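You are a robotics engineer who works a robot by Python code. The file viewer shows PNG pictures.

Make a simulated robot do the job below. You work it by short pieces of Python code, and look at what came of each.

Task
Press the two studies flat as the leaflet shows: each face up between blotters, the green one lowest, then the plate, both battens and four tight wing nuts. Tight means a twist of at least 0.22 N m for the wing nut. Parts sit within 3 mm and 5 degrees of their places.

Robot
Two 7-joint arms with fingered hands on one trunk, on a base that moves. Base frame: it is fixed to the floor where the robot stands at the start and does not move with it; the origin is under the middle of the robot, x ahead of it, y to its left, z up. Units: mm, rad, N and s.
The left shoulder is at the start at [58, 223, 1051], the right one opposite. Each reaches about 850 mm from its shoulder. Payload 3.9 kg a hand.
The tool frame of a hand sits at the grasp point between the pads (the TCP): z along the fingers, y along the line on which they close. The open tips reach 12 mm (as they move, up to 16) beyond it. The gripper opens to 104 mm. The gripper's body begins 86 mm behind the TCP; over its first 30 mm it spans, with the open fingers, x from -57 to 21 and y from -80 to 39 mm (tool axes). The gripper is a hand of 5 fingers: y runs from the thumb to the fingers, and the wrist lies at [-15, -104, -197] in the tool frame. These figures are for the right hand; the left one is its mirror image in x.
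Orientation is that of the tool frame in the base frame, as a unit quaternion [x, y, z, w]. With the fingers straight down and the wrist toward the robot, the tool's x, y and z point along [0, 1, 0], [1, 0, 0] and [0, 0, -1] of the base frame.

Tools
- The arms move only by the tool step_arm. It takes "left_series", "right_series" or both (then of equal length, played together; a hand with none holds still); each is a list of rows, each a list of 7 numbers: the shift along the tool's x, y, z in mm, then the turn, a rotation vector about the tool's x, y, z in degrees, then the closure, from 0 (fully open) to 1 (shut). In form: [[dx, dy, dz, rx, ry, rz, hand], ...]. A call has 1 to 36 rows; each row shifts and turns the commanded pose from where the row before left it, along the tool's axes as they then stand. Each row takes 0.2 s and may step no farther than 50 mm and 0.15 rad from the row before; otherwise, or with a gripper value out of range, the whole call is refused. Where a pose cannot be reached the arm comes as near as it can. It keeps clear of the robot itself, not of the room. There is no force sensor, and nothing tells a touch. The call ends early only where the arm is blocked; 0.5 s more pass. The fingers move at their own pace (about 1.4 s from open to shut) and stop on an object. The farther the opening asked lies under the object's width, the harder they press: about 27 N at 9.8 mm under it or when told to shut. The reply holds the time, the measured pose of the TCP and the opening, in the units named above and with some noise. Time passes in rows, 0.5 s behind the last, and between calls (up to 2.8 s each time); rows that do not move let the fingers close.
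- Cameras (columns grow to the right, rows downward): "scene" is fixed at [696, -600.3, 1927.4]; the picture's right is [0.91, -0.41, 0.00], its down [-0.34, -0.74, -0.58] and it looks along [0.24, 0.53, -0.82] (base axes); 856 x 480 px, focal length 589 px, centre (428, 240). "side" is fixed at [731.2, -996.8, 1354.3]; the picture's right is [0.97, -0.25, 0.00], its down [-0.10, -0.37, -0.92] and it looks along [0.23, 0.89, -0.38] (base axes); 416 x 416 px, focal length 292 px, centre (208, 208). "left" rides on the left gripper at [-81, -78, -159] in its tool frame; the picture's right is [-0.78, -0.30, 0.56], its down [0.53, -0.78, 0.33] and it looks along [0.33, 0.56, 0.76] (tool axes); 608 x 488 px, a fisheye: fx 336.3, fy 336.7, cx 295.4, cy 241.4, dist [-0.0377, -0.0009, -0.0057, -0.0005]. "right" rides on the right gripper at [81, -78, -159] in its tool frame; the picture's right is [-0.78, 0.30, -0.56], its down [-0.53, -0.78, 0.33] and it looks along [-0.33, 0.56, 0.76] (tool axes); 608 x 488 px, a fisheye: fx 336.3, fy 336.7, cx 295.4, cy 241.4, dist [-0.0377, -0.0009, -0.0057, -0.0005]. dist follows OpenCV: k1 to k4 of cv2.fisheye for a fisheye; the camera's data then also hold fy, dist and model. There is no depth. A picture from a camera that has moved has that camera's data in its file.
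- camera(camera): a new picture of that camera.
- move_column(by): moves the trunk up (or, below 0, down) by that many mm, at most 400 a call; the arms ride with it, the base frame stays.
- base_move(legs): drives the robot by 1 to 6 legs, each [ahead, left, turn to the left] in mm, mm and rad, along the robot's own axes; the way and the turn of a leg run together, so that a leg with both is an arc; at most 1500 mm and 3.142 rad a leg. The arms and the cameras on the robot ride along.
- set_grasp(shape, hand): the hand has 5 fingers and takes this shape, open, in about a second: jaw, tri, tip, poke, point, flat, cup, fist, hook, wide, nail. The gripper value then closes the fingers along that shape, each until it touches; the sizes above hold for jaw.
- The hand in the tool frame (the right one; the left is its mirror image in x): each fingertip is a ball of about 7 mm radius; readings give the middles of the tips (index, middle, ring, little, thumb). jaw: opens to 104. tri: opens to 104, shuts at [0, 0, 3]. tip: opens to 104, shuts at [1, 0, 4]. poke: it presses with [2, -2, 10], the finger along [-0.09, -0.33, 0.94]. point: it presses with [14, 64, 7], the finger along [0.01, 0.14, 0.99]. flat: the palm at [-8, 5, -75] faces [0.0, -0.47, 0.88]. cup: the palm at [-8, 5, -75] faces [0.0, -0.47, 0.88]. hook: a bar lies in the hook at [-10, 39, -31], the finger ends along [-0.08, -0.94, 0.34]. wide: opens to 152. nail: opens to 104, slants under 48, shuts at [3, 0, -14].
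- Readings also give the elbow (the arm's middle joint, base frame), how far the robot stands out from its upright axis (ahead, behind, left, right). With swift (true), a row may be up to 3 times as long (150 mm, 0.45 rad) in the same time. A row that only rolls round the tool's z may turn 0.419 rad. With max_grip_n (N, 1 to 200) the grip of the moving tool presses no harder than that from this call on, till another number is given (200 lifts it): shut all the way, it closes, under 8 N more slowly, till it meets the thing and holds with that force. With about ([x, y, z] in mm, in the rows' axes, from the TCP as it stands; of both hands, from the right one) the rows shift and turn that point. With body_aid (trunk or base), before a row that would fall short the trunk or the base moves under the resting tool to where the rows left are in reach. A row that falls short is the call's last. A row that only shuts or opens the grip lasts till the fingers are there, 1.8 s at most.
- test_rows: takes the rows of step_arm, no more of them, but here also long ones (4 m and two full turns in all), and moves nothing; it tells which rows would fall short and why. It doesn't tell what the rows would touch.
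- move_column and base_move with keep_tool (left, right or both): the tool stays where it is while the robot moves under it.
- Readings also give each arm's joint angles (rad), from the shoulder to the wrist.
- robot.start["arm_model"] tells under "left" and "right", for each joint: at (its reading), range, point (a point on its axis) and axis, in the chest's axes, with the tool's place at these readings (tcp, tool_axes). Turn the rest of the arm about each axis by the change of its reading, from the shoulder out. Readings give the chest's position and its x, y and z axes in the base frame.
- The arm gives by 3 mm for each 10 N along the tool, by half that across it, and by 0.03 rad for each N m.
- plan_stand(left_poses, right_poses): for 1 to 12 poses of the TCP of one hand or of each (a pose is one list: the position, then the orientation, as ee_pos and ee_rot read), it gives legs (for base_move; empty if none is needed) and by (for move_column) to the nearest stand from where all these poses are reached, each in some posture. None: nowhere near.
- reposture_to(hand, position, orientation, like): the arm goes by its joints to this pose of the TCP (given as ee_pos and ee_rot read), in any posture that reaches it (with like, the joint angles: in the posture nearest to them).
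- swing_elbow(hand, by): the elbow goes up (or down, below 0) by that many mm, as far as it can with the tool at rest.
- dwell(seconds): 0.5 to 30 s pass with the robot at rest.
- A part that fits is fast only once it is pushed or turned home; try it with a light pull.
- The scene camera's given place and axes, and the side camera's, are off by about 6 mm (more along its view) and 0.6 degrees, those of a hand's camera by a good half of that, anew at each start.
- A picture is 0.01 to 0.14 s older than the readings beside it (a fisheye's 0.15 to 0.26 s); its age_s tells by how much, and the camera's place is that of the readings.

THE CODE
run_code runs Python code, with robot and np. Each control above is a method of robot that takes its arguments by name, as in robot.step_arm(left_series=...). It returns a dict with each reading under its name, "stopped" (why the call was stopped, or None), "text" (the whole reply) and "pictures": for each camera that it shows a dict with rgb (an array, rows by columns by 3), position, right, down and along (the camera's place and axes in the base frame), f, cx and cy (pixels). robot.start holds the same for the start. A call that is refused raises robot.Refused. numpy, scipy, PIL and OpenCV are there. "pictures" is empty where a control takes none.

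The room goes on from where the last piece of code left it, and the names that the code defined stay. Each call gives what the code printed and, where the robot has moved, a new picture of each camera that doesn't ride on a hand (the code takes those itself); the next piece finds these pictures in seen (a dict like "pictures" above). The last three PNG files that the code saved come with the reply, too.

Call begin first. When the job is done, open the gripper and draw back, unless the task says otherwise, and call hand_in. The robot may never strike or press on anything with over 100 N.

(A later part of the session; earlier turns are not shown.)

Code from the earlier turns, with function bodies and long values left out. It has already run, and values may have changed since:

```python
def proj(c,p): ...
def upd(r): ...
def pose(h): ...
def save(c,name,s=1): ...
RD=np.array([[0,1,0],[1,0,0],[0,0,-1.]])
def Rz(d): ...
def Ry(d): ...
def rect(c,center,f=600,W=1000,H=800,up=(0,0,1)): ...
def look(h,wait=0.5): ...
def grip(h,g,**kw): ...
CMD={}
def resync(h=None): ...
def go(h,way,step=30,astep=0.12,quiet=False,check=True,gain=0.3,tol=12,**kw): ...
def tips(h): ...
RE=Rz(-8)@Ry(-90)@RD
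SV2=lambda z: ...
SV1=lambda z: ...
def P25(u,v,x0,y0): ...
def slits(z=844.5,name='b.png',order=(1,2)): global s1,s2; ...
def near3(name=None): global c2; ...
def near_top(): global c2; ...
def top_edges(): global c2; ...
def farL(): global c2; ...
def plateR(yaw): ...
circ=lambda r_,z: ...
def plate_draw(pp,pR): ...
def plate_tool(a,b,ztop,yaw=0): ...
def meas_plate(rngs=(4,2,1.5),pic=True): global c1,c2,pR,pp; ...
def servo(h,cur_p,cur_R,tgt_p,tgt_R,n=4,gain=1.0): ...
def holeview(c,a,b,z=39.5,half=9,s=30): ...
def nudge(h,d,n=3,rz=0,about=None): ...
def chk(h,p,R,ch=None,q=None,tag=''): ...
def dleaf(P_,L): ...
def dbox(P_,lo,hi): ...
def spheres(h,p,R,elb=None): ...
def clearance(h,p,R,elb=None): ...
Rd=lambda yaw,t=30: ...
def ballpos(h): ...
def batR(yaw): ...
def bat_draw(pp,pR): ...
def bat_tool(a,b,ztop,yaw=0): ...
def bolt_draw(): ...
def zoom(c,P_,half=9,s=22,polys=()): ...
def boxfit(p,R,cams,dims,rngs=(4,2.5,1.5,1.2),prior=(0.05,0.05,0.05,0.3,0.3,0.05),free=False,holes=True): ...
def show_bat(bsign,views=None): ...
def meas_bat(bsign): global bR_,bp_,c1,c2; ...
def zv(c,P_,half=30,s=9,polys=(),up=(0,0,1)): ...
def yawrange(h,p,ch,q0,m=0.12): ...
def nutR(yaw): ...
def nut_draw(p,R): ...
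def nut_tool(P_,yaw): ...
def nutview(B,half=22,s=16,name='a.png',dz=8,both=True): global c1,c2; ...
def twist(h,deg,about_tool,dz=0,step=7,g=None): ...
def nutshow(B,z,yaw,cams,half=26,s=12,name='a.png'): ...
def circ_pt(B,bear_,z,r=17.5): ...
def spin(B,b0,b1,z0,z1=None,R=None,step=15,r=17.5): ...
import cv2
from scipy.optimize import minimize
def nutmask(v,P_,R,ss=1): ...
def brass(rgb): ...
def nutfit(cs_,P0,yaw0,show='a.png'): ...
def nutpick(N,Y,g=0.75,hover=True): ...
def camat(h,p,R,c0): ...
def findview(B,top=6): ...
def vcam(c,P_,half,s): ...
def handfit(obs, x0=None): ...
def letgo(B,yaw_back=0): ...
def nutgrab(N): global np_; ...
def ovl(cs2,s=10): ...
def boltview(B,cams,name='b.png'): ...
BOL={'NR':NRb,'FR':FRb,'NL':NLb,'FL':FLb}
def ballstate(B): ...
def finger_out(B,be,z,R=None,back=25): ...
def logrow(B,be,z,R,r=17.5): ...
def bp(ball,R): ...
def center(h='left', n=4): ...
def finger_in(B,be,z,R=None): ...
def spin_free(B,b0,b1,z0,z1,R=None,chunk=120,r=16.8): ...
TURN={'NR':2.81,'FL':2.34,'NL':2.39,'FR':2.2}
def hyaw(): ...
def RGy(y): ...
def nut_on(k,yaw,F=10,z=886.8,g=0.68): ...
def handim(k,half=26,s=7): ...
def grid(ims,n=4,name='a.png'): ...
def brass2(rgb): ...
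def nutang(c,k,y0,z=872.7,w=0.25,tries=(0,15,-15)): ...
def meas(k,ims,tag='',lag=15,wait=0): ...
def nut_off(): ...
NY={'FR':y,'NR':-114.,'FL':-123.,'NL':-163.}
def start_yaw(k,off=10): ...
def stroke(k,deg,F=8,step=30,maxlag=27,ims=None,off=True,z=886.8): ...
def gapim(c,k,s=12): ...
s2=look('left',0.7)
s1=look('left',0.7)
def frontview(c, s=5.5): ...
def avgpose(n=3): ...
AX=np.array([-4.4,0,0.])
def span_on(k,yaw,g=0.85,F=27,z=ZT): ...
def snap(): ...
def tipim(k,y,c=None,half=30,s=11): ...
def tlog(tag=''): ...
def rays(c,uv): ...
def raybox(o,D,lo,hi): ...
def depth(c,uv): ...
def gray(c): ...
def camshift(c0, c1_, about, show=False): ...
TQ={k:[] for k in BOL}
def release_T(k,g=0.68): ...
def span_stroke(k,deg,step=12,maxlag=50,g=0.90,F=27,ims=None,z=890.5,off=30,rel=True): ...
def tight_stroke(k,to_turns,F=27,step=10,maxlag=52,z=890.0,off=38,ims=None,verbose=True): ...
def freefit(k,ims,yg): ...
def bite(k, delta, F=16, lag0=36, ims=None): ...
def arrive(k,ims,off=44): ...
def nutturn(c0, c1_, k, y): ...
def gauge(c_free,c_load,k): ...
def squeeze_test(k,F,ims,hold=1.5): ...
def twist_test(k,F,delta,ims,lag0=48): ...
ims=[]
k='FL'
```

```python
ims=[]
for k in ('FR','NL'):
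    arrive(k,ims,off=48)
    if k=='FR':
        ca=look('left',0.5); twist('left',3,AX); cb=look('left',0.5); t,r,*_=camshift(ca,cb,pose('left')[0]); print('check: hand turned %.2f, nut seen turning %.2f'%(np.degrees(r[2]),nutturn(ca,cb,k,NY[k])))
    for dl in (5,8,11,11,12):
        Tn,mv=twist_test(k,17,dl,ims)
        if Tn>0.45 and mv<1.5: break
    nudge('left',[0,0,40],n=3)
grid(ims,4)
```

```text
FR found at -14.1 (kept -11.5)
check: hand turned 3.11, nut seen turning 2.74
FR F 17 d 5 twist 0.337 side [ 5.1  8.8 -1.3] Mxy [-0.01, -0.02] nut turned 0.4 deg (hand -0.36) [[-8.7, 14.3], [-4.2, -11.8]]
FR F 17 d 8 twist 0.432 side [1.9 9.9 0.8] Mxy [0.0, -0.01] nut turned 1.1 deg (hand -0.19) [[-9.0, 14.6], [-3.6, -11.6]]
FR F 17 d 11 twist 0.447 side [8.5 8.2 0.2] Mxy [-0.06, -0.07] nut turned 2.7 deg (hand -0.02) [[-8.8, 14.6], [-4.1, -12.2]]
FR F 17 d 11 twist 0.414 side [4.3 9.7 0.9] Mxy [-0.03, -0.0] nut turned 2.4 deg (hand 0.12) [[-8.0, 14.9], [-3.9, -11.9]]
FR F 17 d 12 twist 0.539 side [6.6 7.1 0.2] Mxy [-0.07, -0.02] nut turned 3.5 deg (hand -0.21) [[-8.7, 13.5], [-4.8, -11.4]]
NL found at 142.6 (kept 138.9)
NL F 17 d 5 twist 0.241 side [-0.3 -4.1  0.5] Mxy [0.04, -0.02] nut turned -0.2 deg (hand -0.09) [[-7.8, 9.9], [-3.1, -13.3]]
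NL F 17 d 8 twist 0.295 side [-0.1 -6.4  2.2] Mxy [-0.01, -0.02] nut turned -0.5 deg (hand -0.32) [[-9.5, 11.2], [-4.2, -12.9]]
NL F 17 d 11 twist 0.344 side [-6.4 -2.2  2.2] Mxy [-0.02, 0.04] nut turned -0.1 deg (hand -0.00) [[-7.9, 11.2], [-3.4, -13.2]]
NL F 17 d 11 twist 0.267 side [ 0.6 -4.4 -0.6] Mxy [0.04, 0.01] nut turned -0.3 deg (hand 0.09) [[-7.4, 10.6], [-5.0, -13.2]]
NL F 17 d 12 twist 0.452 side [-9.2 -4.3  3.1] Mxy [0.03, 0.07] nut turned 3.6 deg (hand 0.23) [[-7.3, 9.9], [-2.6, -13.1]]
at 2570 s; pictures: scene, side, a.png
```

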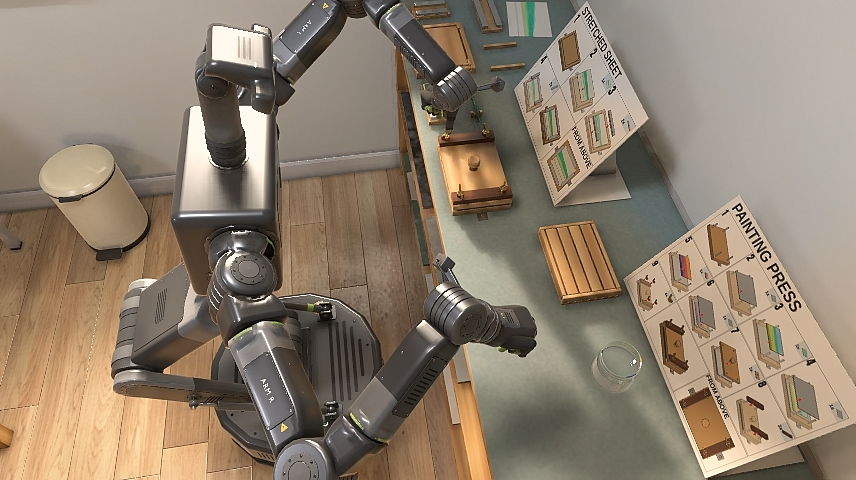

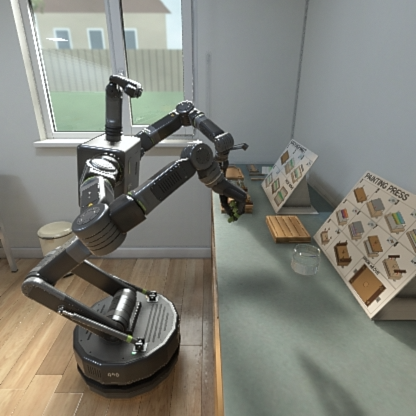

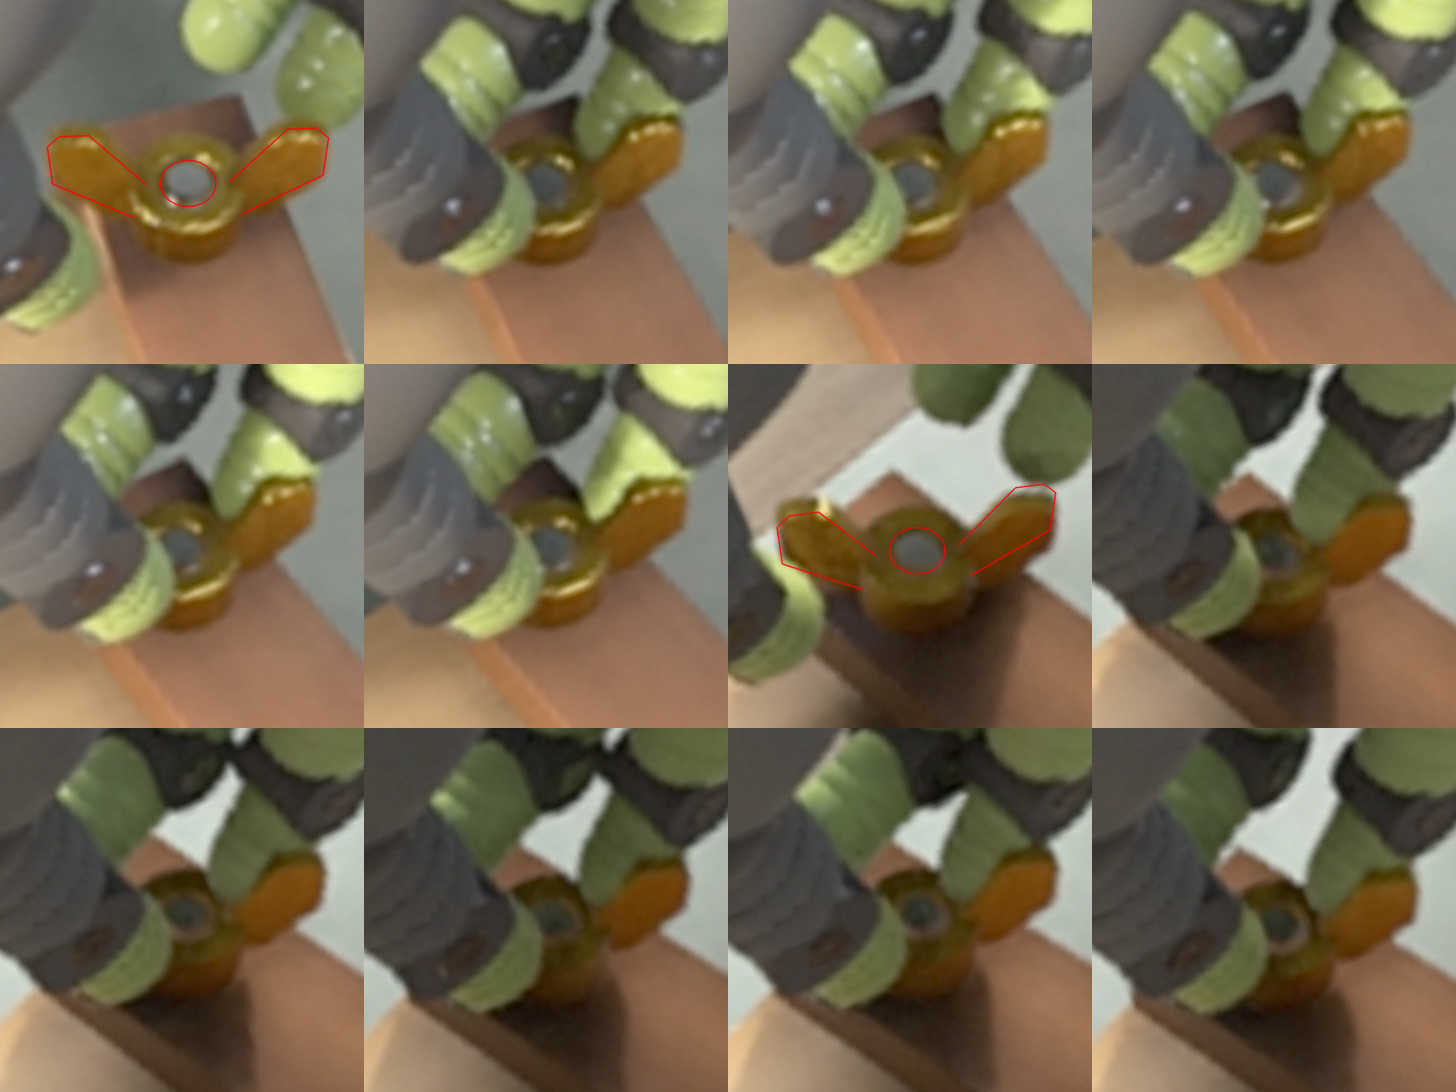

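```python
AXM=np.array([4.4,0,0.])
def rev_on(k,lag0=-48):
    B=BOL[k]; yw=NY[k]-lag0
    while yw>80: yw-=180
    while yw<-100: yw+=180
    NY[k]=yw+lag0; p,R=CMD['left']; y0=hyaw(); assert p[2]>920
    tgt=np.array([B[0],B[1],930.])-RGy(yw)@AXM; n=max(2,int(np.ceil(abs(yw-y0)/8)),int(np.linalg.norm(tgt-p)/30)+1)
    go('left',[(p+(tgt-p)*i/n,RGy(y0+(yw-y0)*i/n),0.68,1) for i in range(1,n+1)],gain=0,quiet=True,astep=0.15)
    center(); tgt[2]=889.8; go('left',[(tgt,RGy(yw),0.68,4)],gain=0,quiet=True)
ims=[]; k='NR'; rev_on(k); y=freefit(k,ims,NY[k]); print('found',y,NY[k])
for F in (10,17,24):
    Tn,mv=squeeze_test(k,F,ims)
    if abs(mv)>1.5: break
grid(ims,4)
```

```text
found 1.9013566292780104 -1.0724470354932834
NR F 10 twist -0.172 (-0.157) side [ 0.  -2.  -0.3] Mxy [0.02, -0.01] nut turned -0.2 deg [[-7.0, -1.5], [7.7, 13.3], [2.7, -13.9]]
NR F 17 twist -0.222 (-0.227) side [-4.2 -4.6  0.4] Mxy [-0.01, -0.01] nut turned -1.8 deg [[-6.9, -2.3], [8.9, 13.5], [3.3, -11.8]]
at 2587 s; pictures: scene, side, a.png
```

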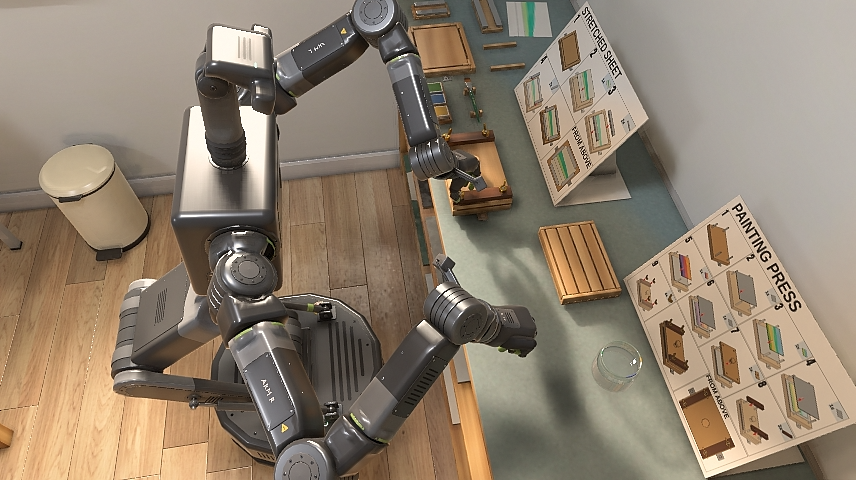

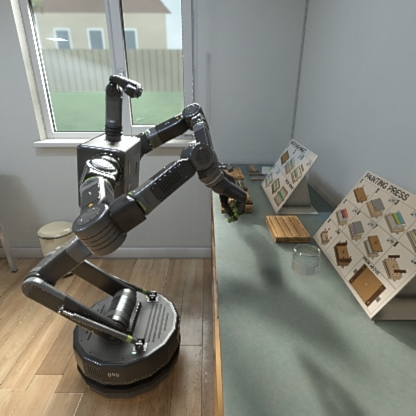

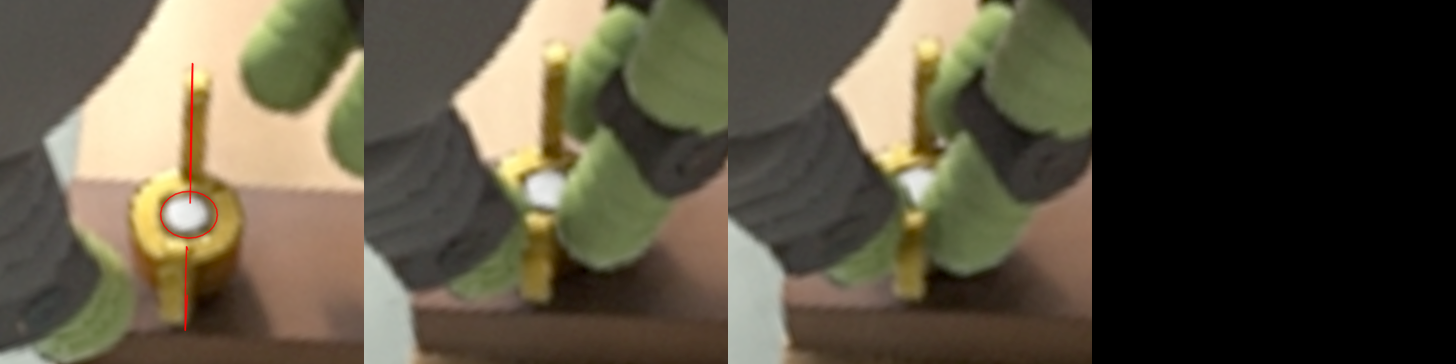

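```python
nudge('left',[0,0,40],n=3)
ims=[]
for k in ('FR','FL'):
    rev_on(k); y=freefit(k,ims,NY[k]); print('found',y,NY[k])
    for F in (10,14,17,24):
        Tn,mv=squeeze_test(k,F,ims)
        if abs(mv)>1.0: break
    nudge('left',[0,0,40],n=3)
grid(ims,5)
```

```text
found -22.677545363335568 -24.14418755228267
FR F 10 twist -0.155 (-0.133) side [-5.  -3.6 -0.8] Mxy [-0.01, 0.02] nut turned -0.3 deg [[-7.7, 3.4], [8.4, 18.0], [1.5, -11.7]]
FR F 14 twist -0.189 (-0.191) side [-2.1 -4.  -0.3] Mxy [-0.01, -0.03] nut turned -0.5 deg [[-8.2, -1.1], [8.0, 16.5], [3.0, -11.9]]
FR F 17 twist -0.150 (-0.151) side [ 0.4 -8.  -0.1] Mxy [-0.09, 0.01] nut turned -0.4 deg [[-8.1, 0.1], [7.9, 14.6], [3.6, -5.6]]
FR F 24 twist -0.236 (-0.236) side [  0.5 -14.7  -1.9] Mxy [-0.12, 0.0] nut turned 0.1 deg [[-7.3, -2.7], [9.1, 14.9], [3.7, -4.8]]
found 4.440244937007163 1.4545185291892935
FL F 10 twist -0.120 (-0.123) side [-2.1 -1.6 -0.6] Mxy [-0.01, 0.0] nut turned 0.1 deg [[-7.6, -1.5], [8.1, 14.7], [1.2, -12.5]]
FL F 14 twist -0.167 (-0.166) side [-1.2 -2.7  0.3] Mxy [-0.0, -0.02] nut turned -0.5 deg [[-7.1, -1.0], [8.1, 14.4], [1.7, -12.0]]
FL F 17 twist -0.332 (-0.186) side [-1.9 -5.4  0.1] Mxy [0.03, 0.02] nut turned 0.0 deg [[-6.7, -0.9], [8.3, 13.7], [3.1, -11.2]]
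FL F 24 twist -0.198 (-0.196) side [ 18.1 -25.4  -0.9] Mxy [-0.08, -0.23] nut turned -1.0 deg [[-3.0, -2.3], [10.1, 12.9], [5.1, -9.6]]
at 2648 s; pictures: scene, side, a.png
```

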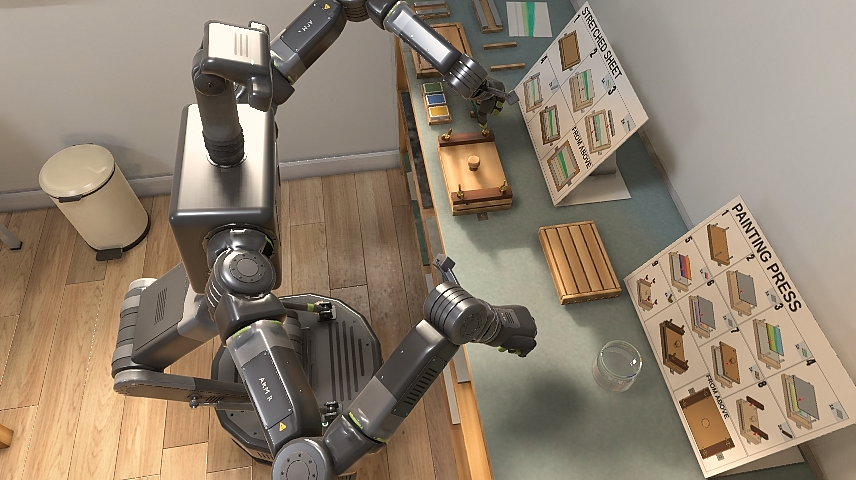

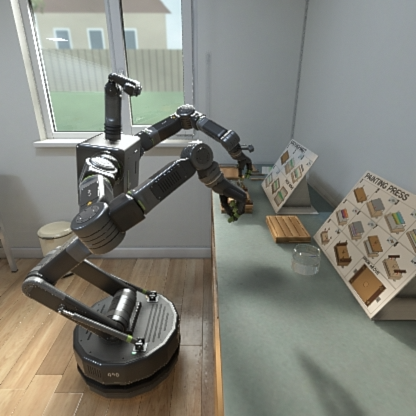

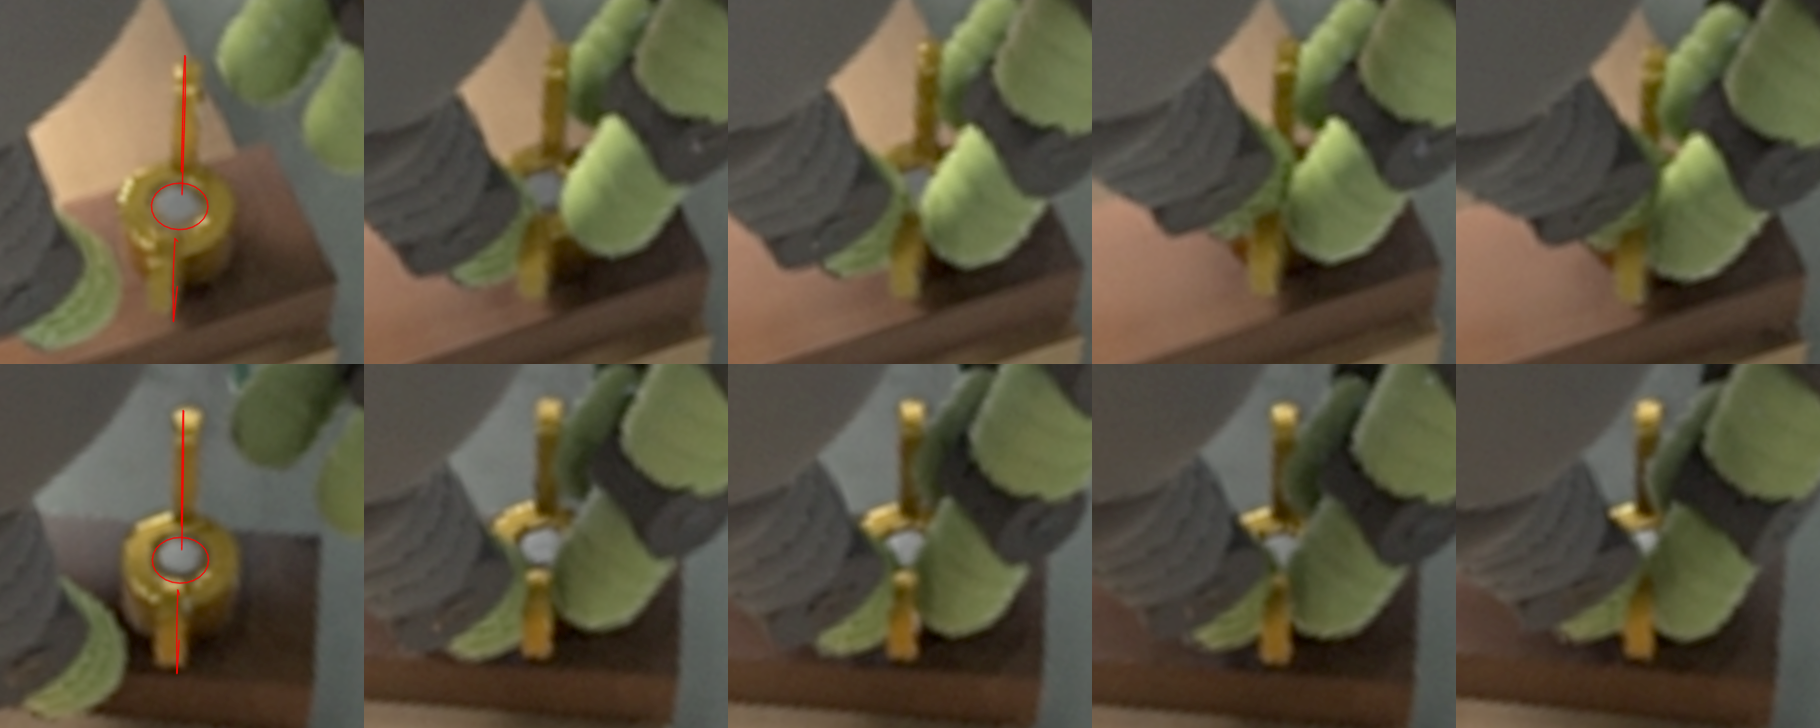

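```python
s1o,s2o=s1,s2
go('left',[([1100,680,985],RD)])
upd(robot.move_column(by=90)); resync()
go('left',[([1040,700,1040],Ry(-45)@RD),(SV2(880)[0]+[0,20,40],RE)])
go('left',SV2(873.5)); s2=look('left',0.7)
go('left',[(SV2(873.5)[0]+[-25,-100,10],Rz(5)@Ry(-90)@RD),(SV1(873.5)[0]+[-25,0,0],SV1(873.5)[1])]); s1=look('left',0.7)
save(np.vstack([np.hstack([gapim(s2o,'NL'),gapim(s1o,'NR')]),np.hstack([gapim(s2,'NL'),gapim(s1,'NR')])]),'a.png')
save(np.vstack([frontview(s2),frontview(s1)]),'b.png')
```

```text
left at [1100.5  679.9  986.6] err [ 0.5 -0.1  1.6] aerr [0.1 0.1 0.1] open 35.1
left at [1031.3  697.2  997.8] err [-1.7 -0.5  1.6] aerr [-0.  -0.2  0.3] open 35.0
left at [1032.8  676.4  948.9] err [-0.2 -1.2 -0.8] aerr [-0.1 -0.1 -0.2] open 35.0
left at [979.6 543.2 950.6] err [ 1.2 -0.1  0.9] aerr [ 0.1  0.2 -0.1] open 35.0
at 2660 s; pictures: scene, side, a.png, b.png
```

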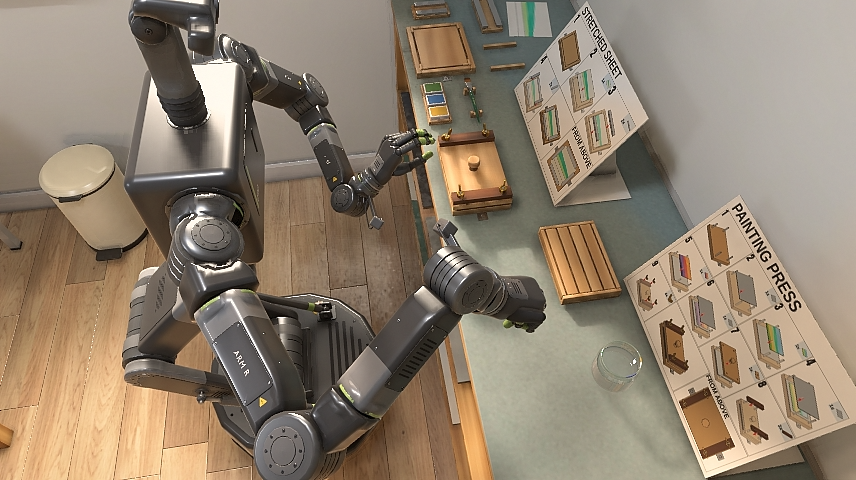

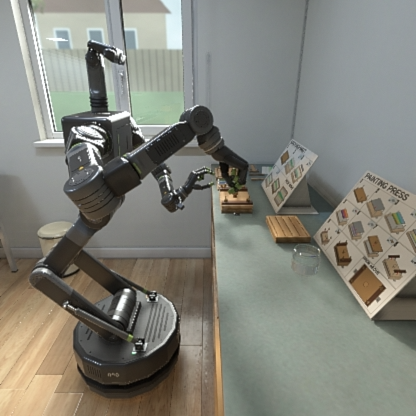

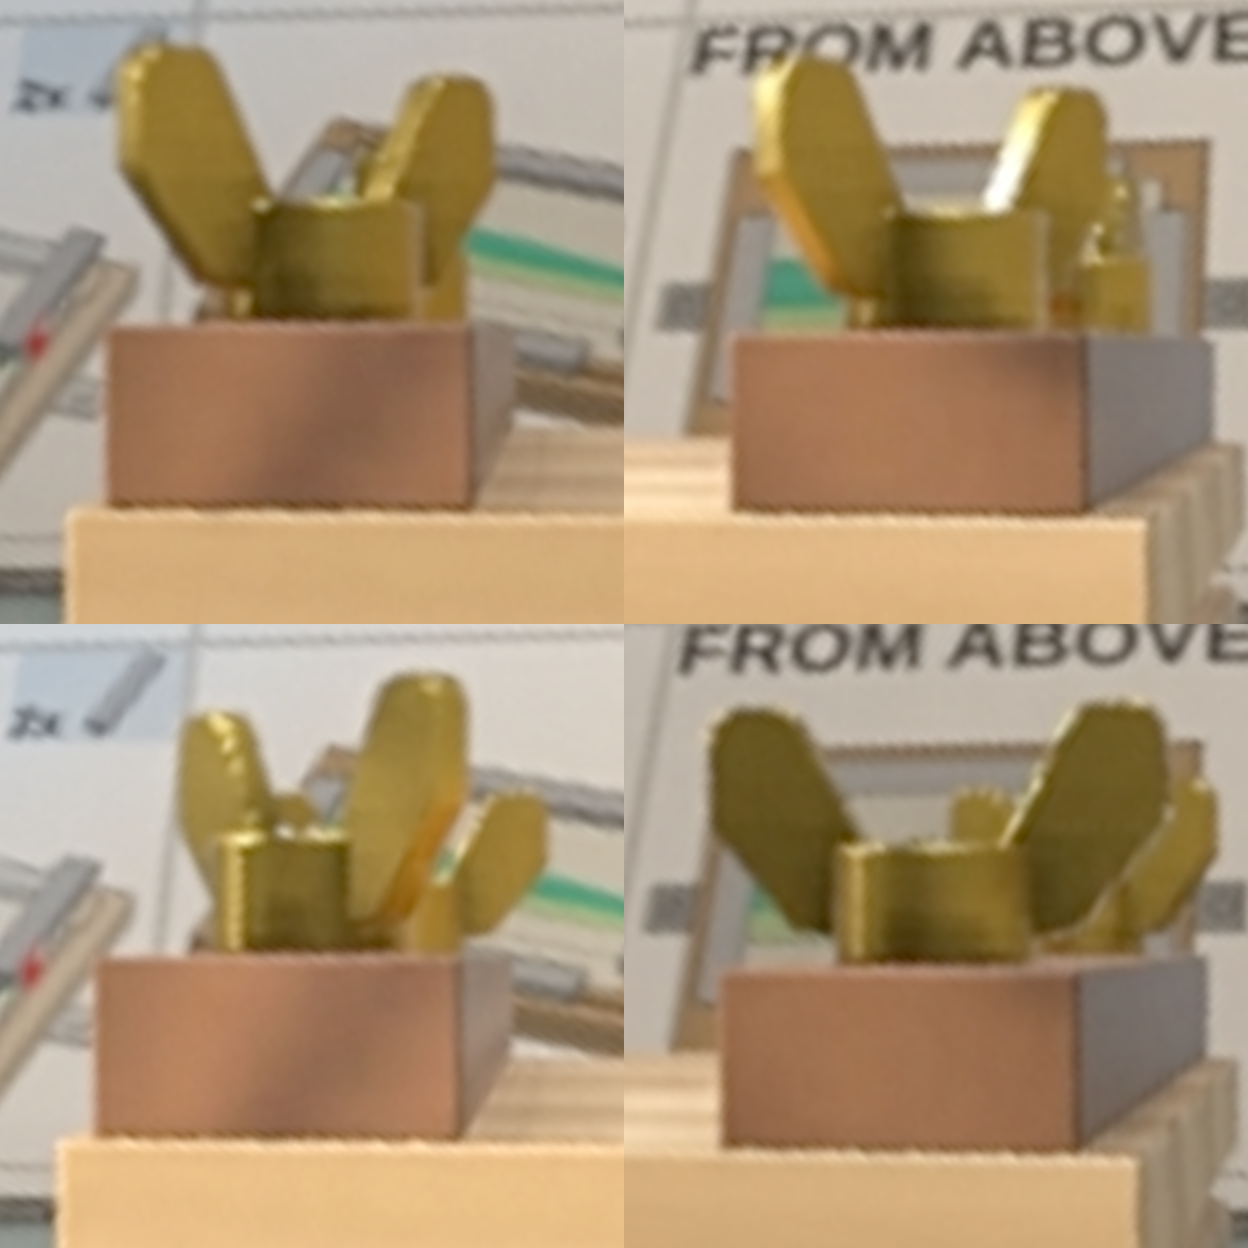

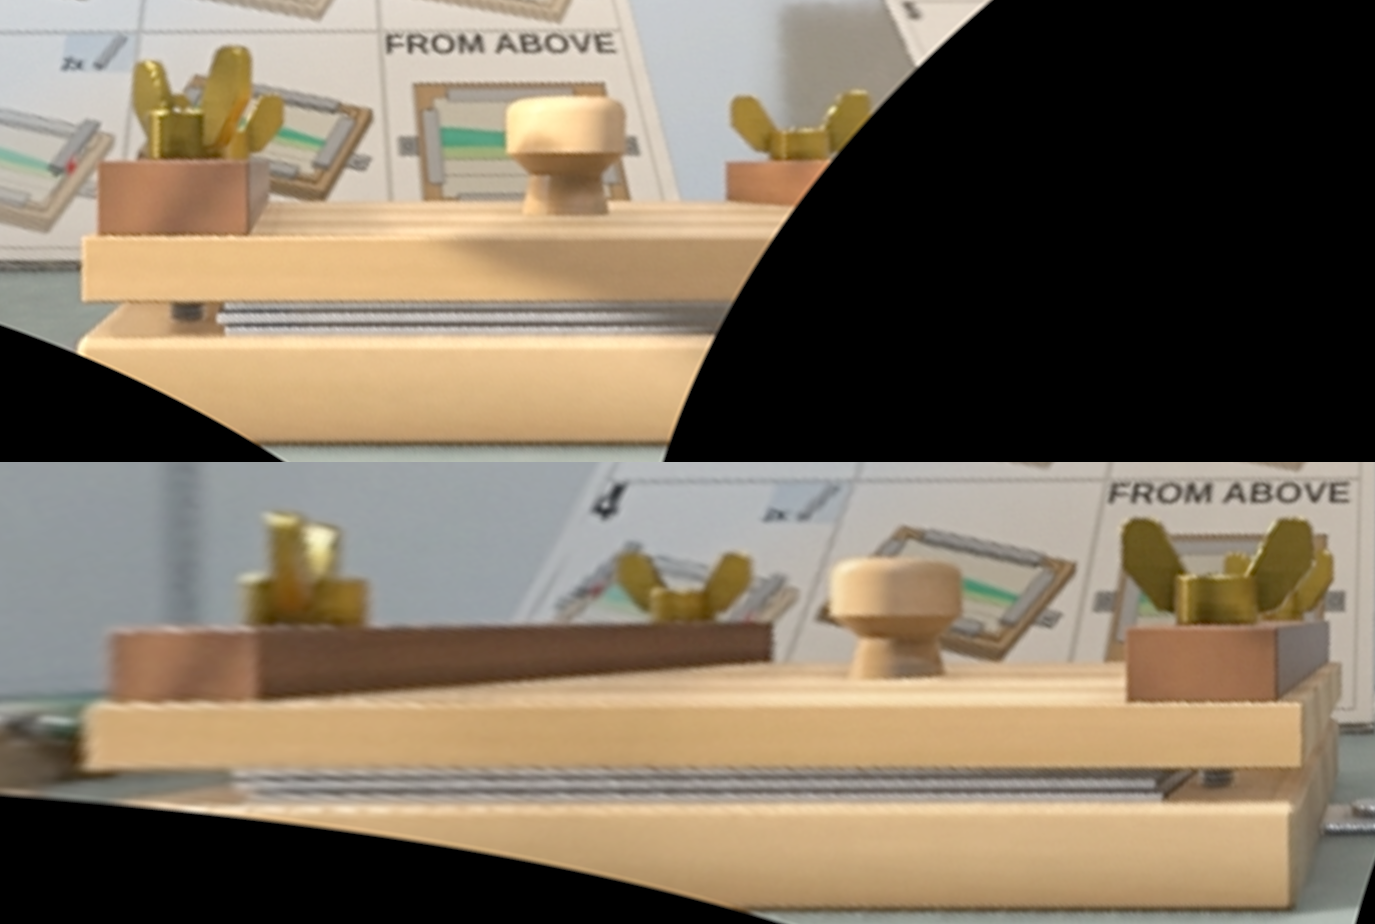

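```python
go('left',[(SV2(880)[0]+[-20,0,30],RE),([1040,700,1040],Ry(-45)@RD),([1080,680,1070],RD)],quiet=True)
upd(robot.move_column(by=-90)); resync()
def twist_test(k,F,delta,ims,lag0=48,sg=1):
    ax=AX if sg>0 else AXM; lag0=lag0*sg
    B=BOL[k]; yb=NY[k]+round((hyaw()+lag0-NY[k])/180)*180; NY[k]=yb; yw=yb-lag0; tgt=np.array([B[0],B[1],889.8])-RGy(yw)@ax
    go('left',[(tgt,RGy(yw),None,2)],gain=0,quiet=True); c0=look('left',0.5)
    grip('left',1.0,max_grip_n=F); upd(robot.dwell(seconds=0.8)); twist('left',-delta*sg,ax,step=2.5)
    c1_=look('left',0.8); t1=tips('left').copy(); grip('left',0.68); c2_=look('left',0.9); Tn,Fh,M=gauge(c2_,c1_,k)
    go('left',[(tgt,RGy(yw),None,2)],gain=0,quiet=True); c3=look('left',0.5)
    t,r,*_=camshift(c0,c3,pose('left')[0]); mv=nutturn(c0,c3,k,yb)-np.degrees(r[2]); NY[k]-=mv; TURN[k]+=mv/360
    TQ[k].append((round(float(TURN[k]),3),round(float(Tn),3),round(mv,1))); ims+=[zv(c,B+[0,0,2],half=26,s=7) for c in (c0,c1_,c3)]
    print(k,'F',F,'d',delta*sg,'twist %.3f'%Tn,'side',Fh,'Mxy',np.round(M[:2],2).tolist(),'nut turned %.1f deg -> %.1f'%(mv,NY[k]),t1[[0,1,4],:2].tolist()); return Tn,mv
ims=[]; k='NR'; rev_on(k); tot=0
for dl in (5,9,12):
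    Tn,mv=twist_test(k,13,dl,ims,sg=-1); tot+=mv
    if tot<-8: break
grid([cv2.resize(i,(300,300)) for i in ims],3)
```

```text
NR F 13 d -5 twist -0.240 side [  0.2 -10.    1. ] Mxy [-0.05, -0.06] nut turned -1.4 deg -> 2.4 [[-6.8, -0.2], [7.5, 15.1], [2.8, -12.2]]
NR F 13 d -9 twist -0.238 side [ 1.9 -7.7  0.5] Mxy [-0.05, -0.07] nut turned -4.1 deg -> 6.5 [[-6.9, -2.6], [8.8, 13.0], [1.6, -12.9]]
NR F 13 d -12 twist -0.189 side [ 1.  -9.  -1.2] Mxy [-0.07, -0.09] nut turned 9.4 deg -> -2.9 [[-7.2, 0.8], [10.3, 11.5], [0.7, -12.0]]
at 2702 s; pictures: scene, side, a.png
```

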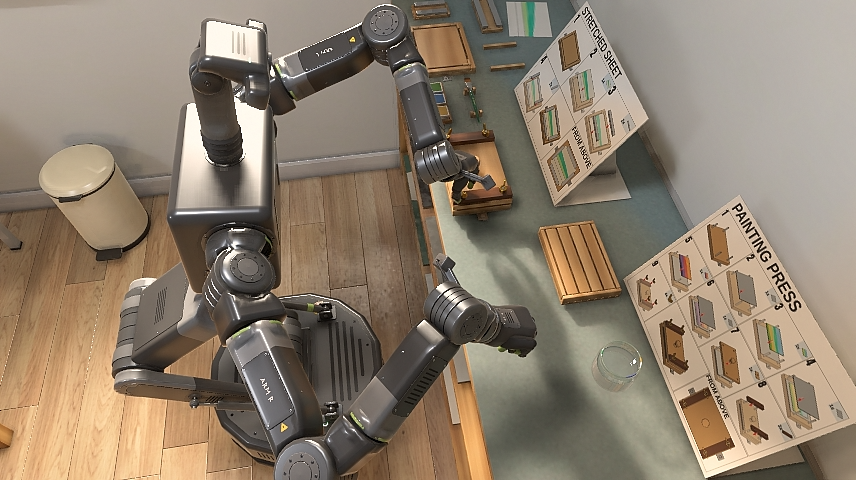

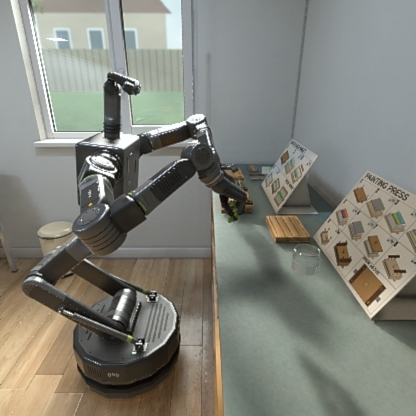

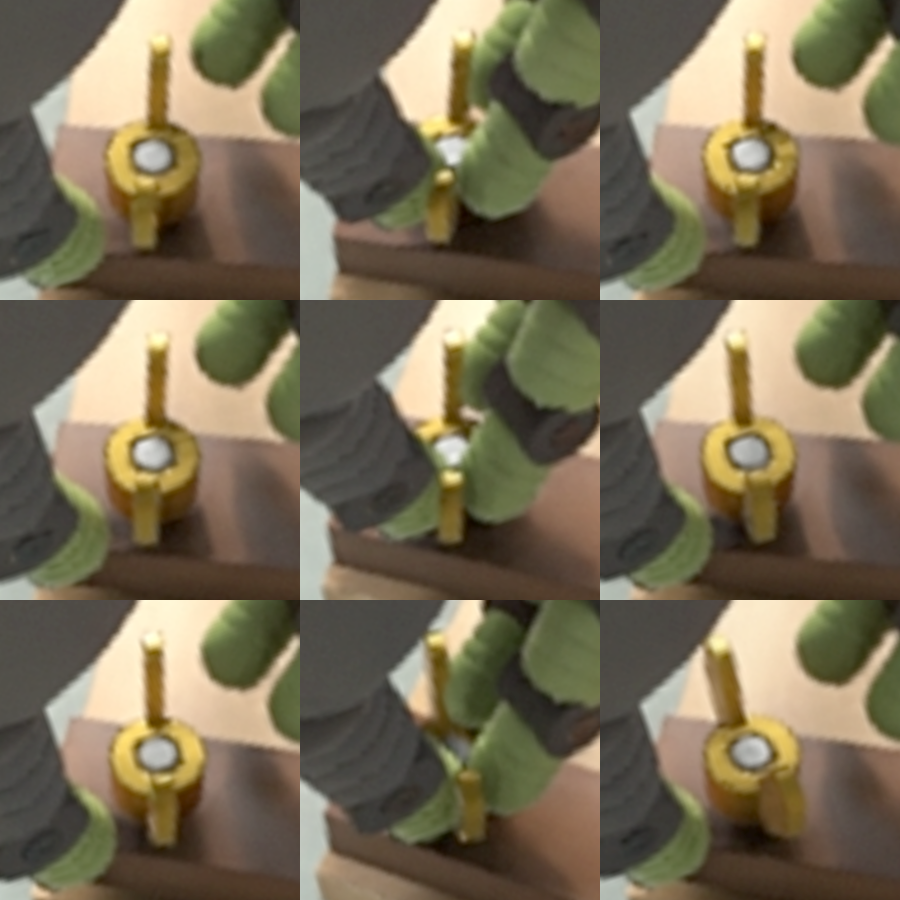

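```python
c=look('left',0); ims=[]; y=freefit(k,ims,25); print(y); TURN[k]=4.49-(y-2)/360; NY[k]=y-2
nudge('left',[0,0,40],n=3); arrive(k,ims,off=43)
for dl in (16,18,20):
    Tn,mv=bite(k,dl,F=17,lag0=43,ims=ims); print('  at',round(NY[k],1))
grid([cv2.resize(i,(280,280)) for i in ims],4)
```

```text
28.167614995239056
NR found at 35.9 (kept 26.2)
  GAUGE NR: F [-5.9  8.3 -0.3] M [0.041, 0.025, 0.213] -> twist 0.249 N m (n 134, res 0.07) tips [[-9.7, 12.6, 3.8], [8.6, -0.5, 1.0], [-2.2, -8.8, 2.1]]
NR moved 18.6 end lag 40.4 T 0.249
  at 17.3
  GAUGE NR: F [ 0.4  7.5 -0.6] M [-0.006, -0.022, 0.259] -> twist 0.280 N m (n 125, res 0.09) tips [[-8.9, 12.7, 4.5], [7.6, -1.1, -0.2], [-1.9, -9.2, 2.4]]
NR moved 16.1 end lag 44.9 T 0.280
  at 1.2
  GAUGE NR: F [10.3 10.9  1.1] M [-0.032, -0.086, 0.493] -> twist 0.495 N m (n 185, res 0.08) tips [[-8.1, 14.1, 5.4], [10.4, -3.8, -1.0], [-6.3, -10.9, 3.0]]
NR moved 0.0 end lag 63.0 T 0.495
  at 1.2
at 2731 s; pictures: scene, side, a.png
```

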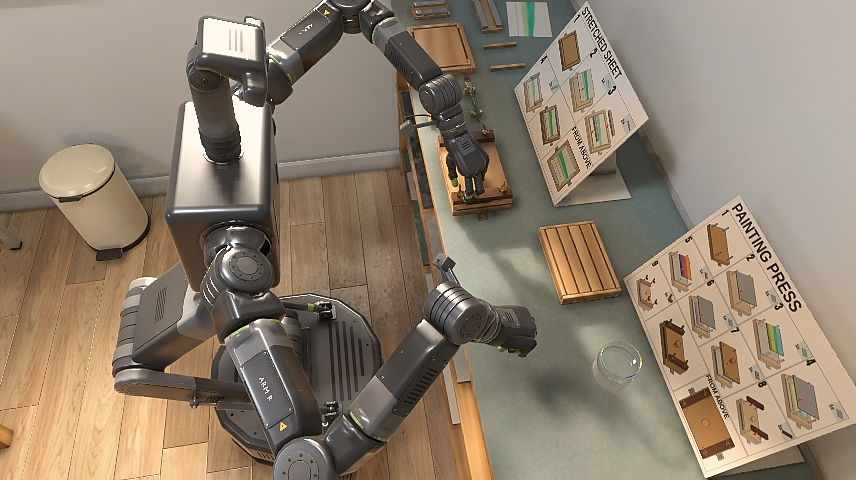

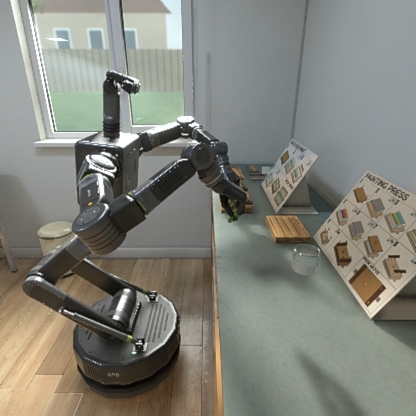

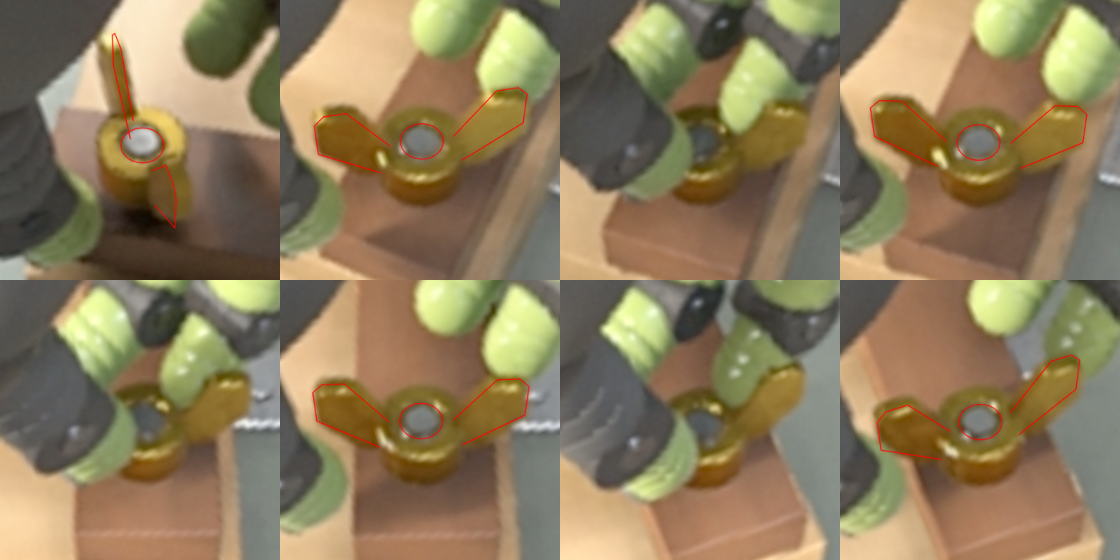

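```python
def push_test(k,F,delta,shift,ims,lag0=46):
    B=BOL[k]; yb=NY[k]+round((hyaw()+lag0-NY[k])/180)*180; NY[k]=yb; yw=yb-lag0; tgt=np.array([B[0],B[1],889.3])-RGy(yw)@AX
    go('left',[(tgt,RGy(yw),None,2)],gain=0,quiet=True); c0=look('left',0.5); y0=nutang(c0,k,yb,w=1.0)[0]
    grip('left',1.0,max_grip_n=F); upd(robot.dwell(seconds=0.8)); twist('left',-delta,AX,step=4)
    if shift:
        ph=np.radians(lag0+delta); d=CMD['left'][1]@np.array([-np.sin(ph),-np.cos(ph),0])*shift; d[2]=0; nudge('left',d,n=3)
    c1_=look('left',0.8); t1=tips('left').copy(); grip('left',0.68); c2_=look('left',0.9); Tn,Fh,M=gauge(c2_,c1_,k)
    go('left',[(tgt,RGy(yw),None,2)],gain=0,quiet=True); c3=look('left',0.5); y1=nutang(c3,k,yb-8,w=1.0,tries=(0,10,-12))[0]; mv=y0-y1
    NY[k]=y1; TURN[k]+=mv/360; TQ[k].append((round(float(TURN[k]),3),round(float(Tn),3),round(mv,1))); ims+=[zv(c,B+[0,0,2],half=26,s=7) for c in (c0,c1_,c3)]
    print(k,'F',F,'d',delta,'sh',shift,'twist %.3f'%Tn,'side',Fh,'Mxy',np.round(M[:2],2).tolist(),'nut turned %.1f deg -> %.1f'%(mv,NY[k]),t1[[0,1,4],:2].tolist()); return Tn,mv
NY[k]=-1.; ims=[]
for sh in (1.5,3.0):
    Tn,mv=push_test(k,17,14,sh,ims)
    if mv>5 or Tn>0.8: break
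grid([cv2.resize(i,(300,300)) for i in ims],3)
```

```text
NR F 17 d 14 sh 1.5 twist 0.610 side [10.5 16.2  1.6] Mxy [-0.02, -0.05] nut turned 1.1 deg -> -1.7 [[-7.5, 16.4], [8.9, -5.4], [-4.7, -10.9]]
NR F 17 d 14 sh 3.0 twist 0.659 side [17.6 21.  -0.6] Mxy [-0.01, -0.08] nut turned 0.0 deg -> -1.3 [[-7.0, 17.0], [10.1, -2.5], [-4.7, -9.6]]
at 2753 s; pictures: scene, side, a.png
```

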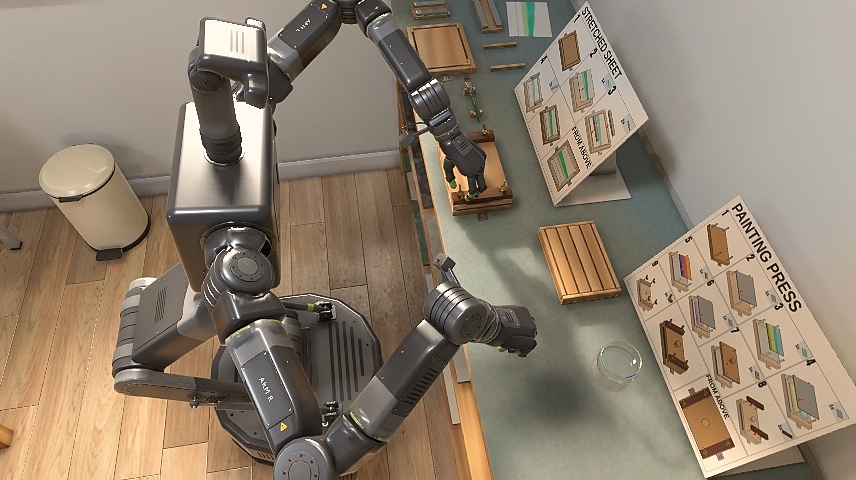

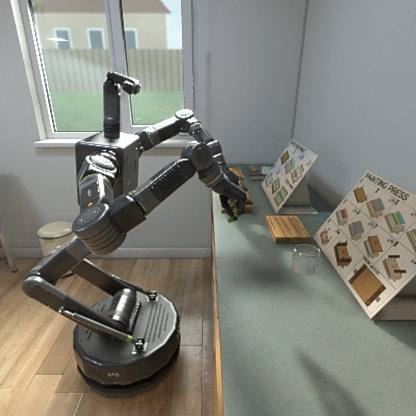

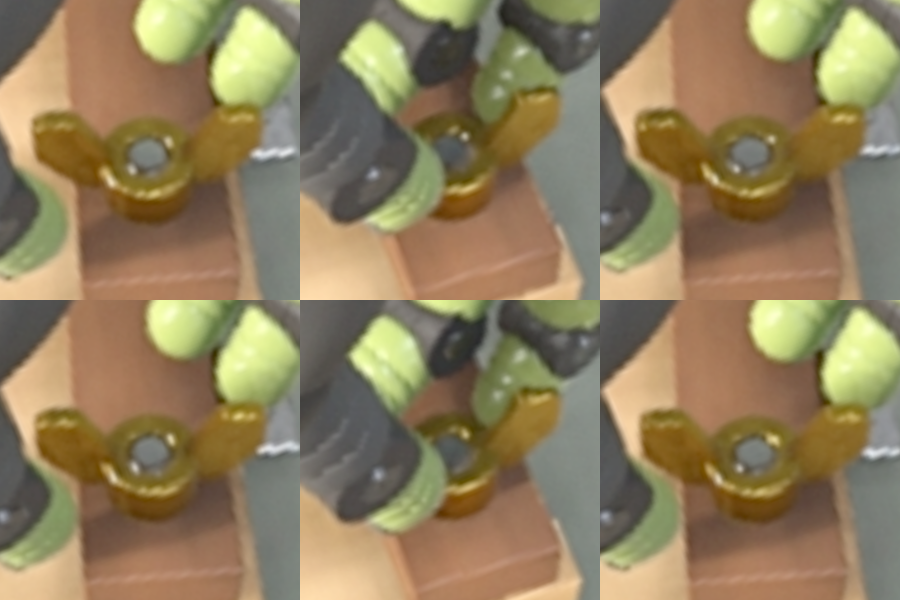

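```python
ims=[]
for sh in (4.5,6.0):
    Tn,mv=push_test(k,22,14,sh,ims,lag0=44)
    if mv>5 or Tn>0.85: break
grid([cv2.resize(i,(300,300)) for i in ims],3)
```

```text
NR F 22 d 14 sh 4.5 twist 0.826 side [26.6 21.6 -0.4] Mxy [-0.04, -0.15] nut turned -0.5 deg -> -1.7 [[-8.7, 14.9], [10.0, -5.8], [-5.4, -10.2]]
NR F 22 d 14 sh 6.0 twist 0.654 side [37.5 22.9  2.4] Mxy [-0.11, -0.34] nut turned 0.4 deg -> -2.2 [[-8.3, 14.8], [9.7, -6.9], [-4.5, -8.5]]
at 2775 s; pictures: scene, side, a.png
```

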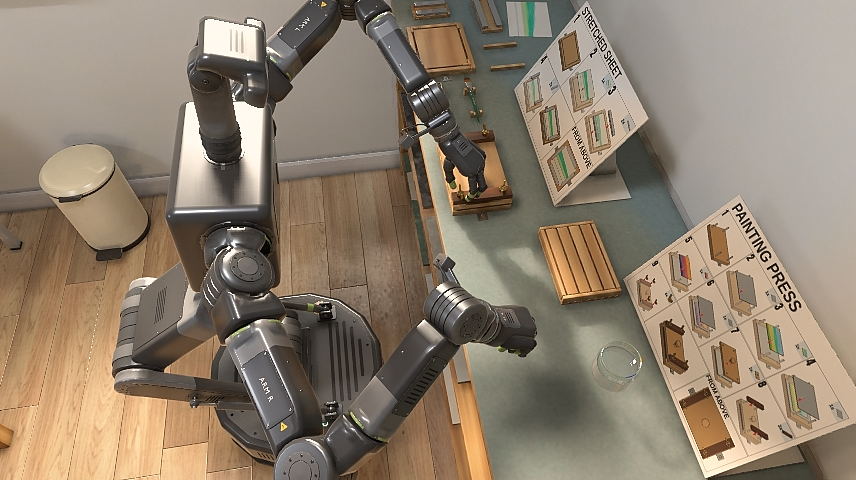

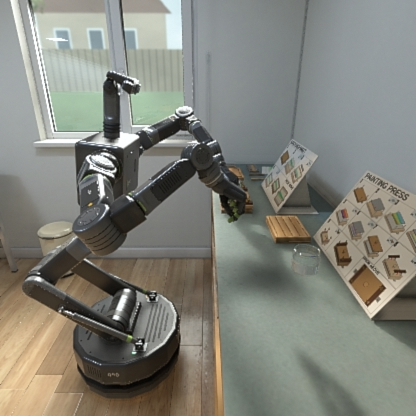

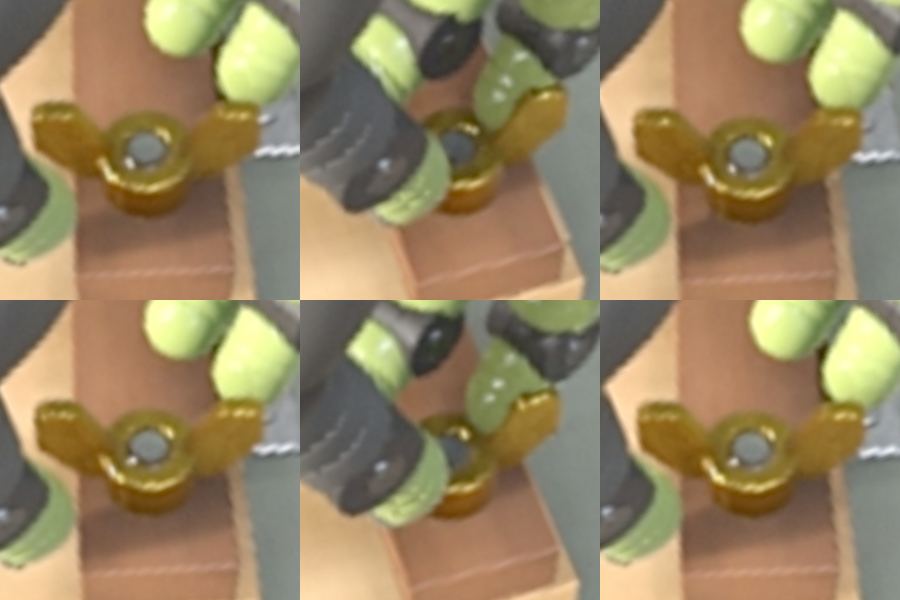

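```python
nudge('left',[0,0,40],n=3)
ims=[]; k='FR'; arrive(k,ims,off=46); ims=[]
for sh in (1.5,1.5,2.5):
    Tn,mv=push_test(k,17,14,sh,ims)
    if mv<1.5 and Tn>0.6: break
grid([cv2.resize(i,(300,300)) for i in ims],3); print(TURN)
```

```text
FR found at -23.3 (kept -23.1)
FR F 17 d 14 sh 1.5 twist 0.518 side [12.9  9.9  0.3] Mxy [-0.02, -0.08] nut turned 4.3 deg -> -27.6 [[-7.8, 13.9], [9.6, -3.8], [-4.0, -10.1]]
FR F 17 d 14 sh 1.5 twist 0.427 side [12.2  2.1  3.8] Mxy [-0.1, -0.1] nut turned 3.0 deg -> -29.2 [[-7.7, 14.5], [10.5, -6.4], [-4.1, -10.4]]
FR F 17 d 14 sh 2.5 twist 0.558 side [17.7  2.2  1.1] Mxy [-0.05, -0.12] nut turned 2.6 deg -> -31.7 [[-7.3, 14.4], [9.3, -4.4], [-4.1, -12.7]]
{'NR': 4.489739205832439, 'FL': np.float64(4.490413851226598), 'NL': np.float64(4.5479285903312245), 'FR': np.float64(4.641532483342661)}
at 2813 s; pictures: scene, side, a.png
```

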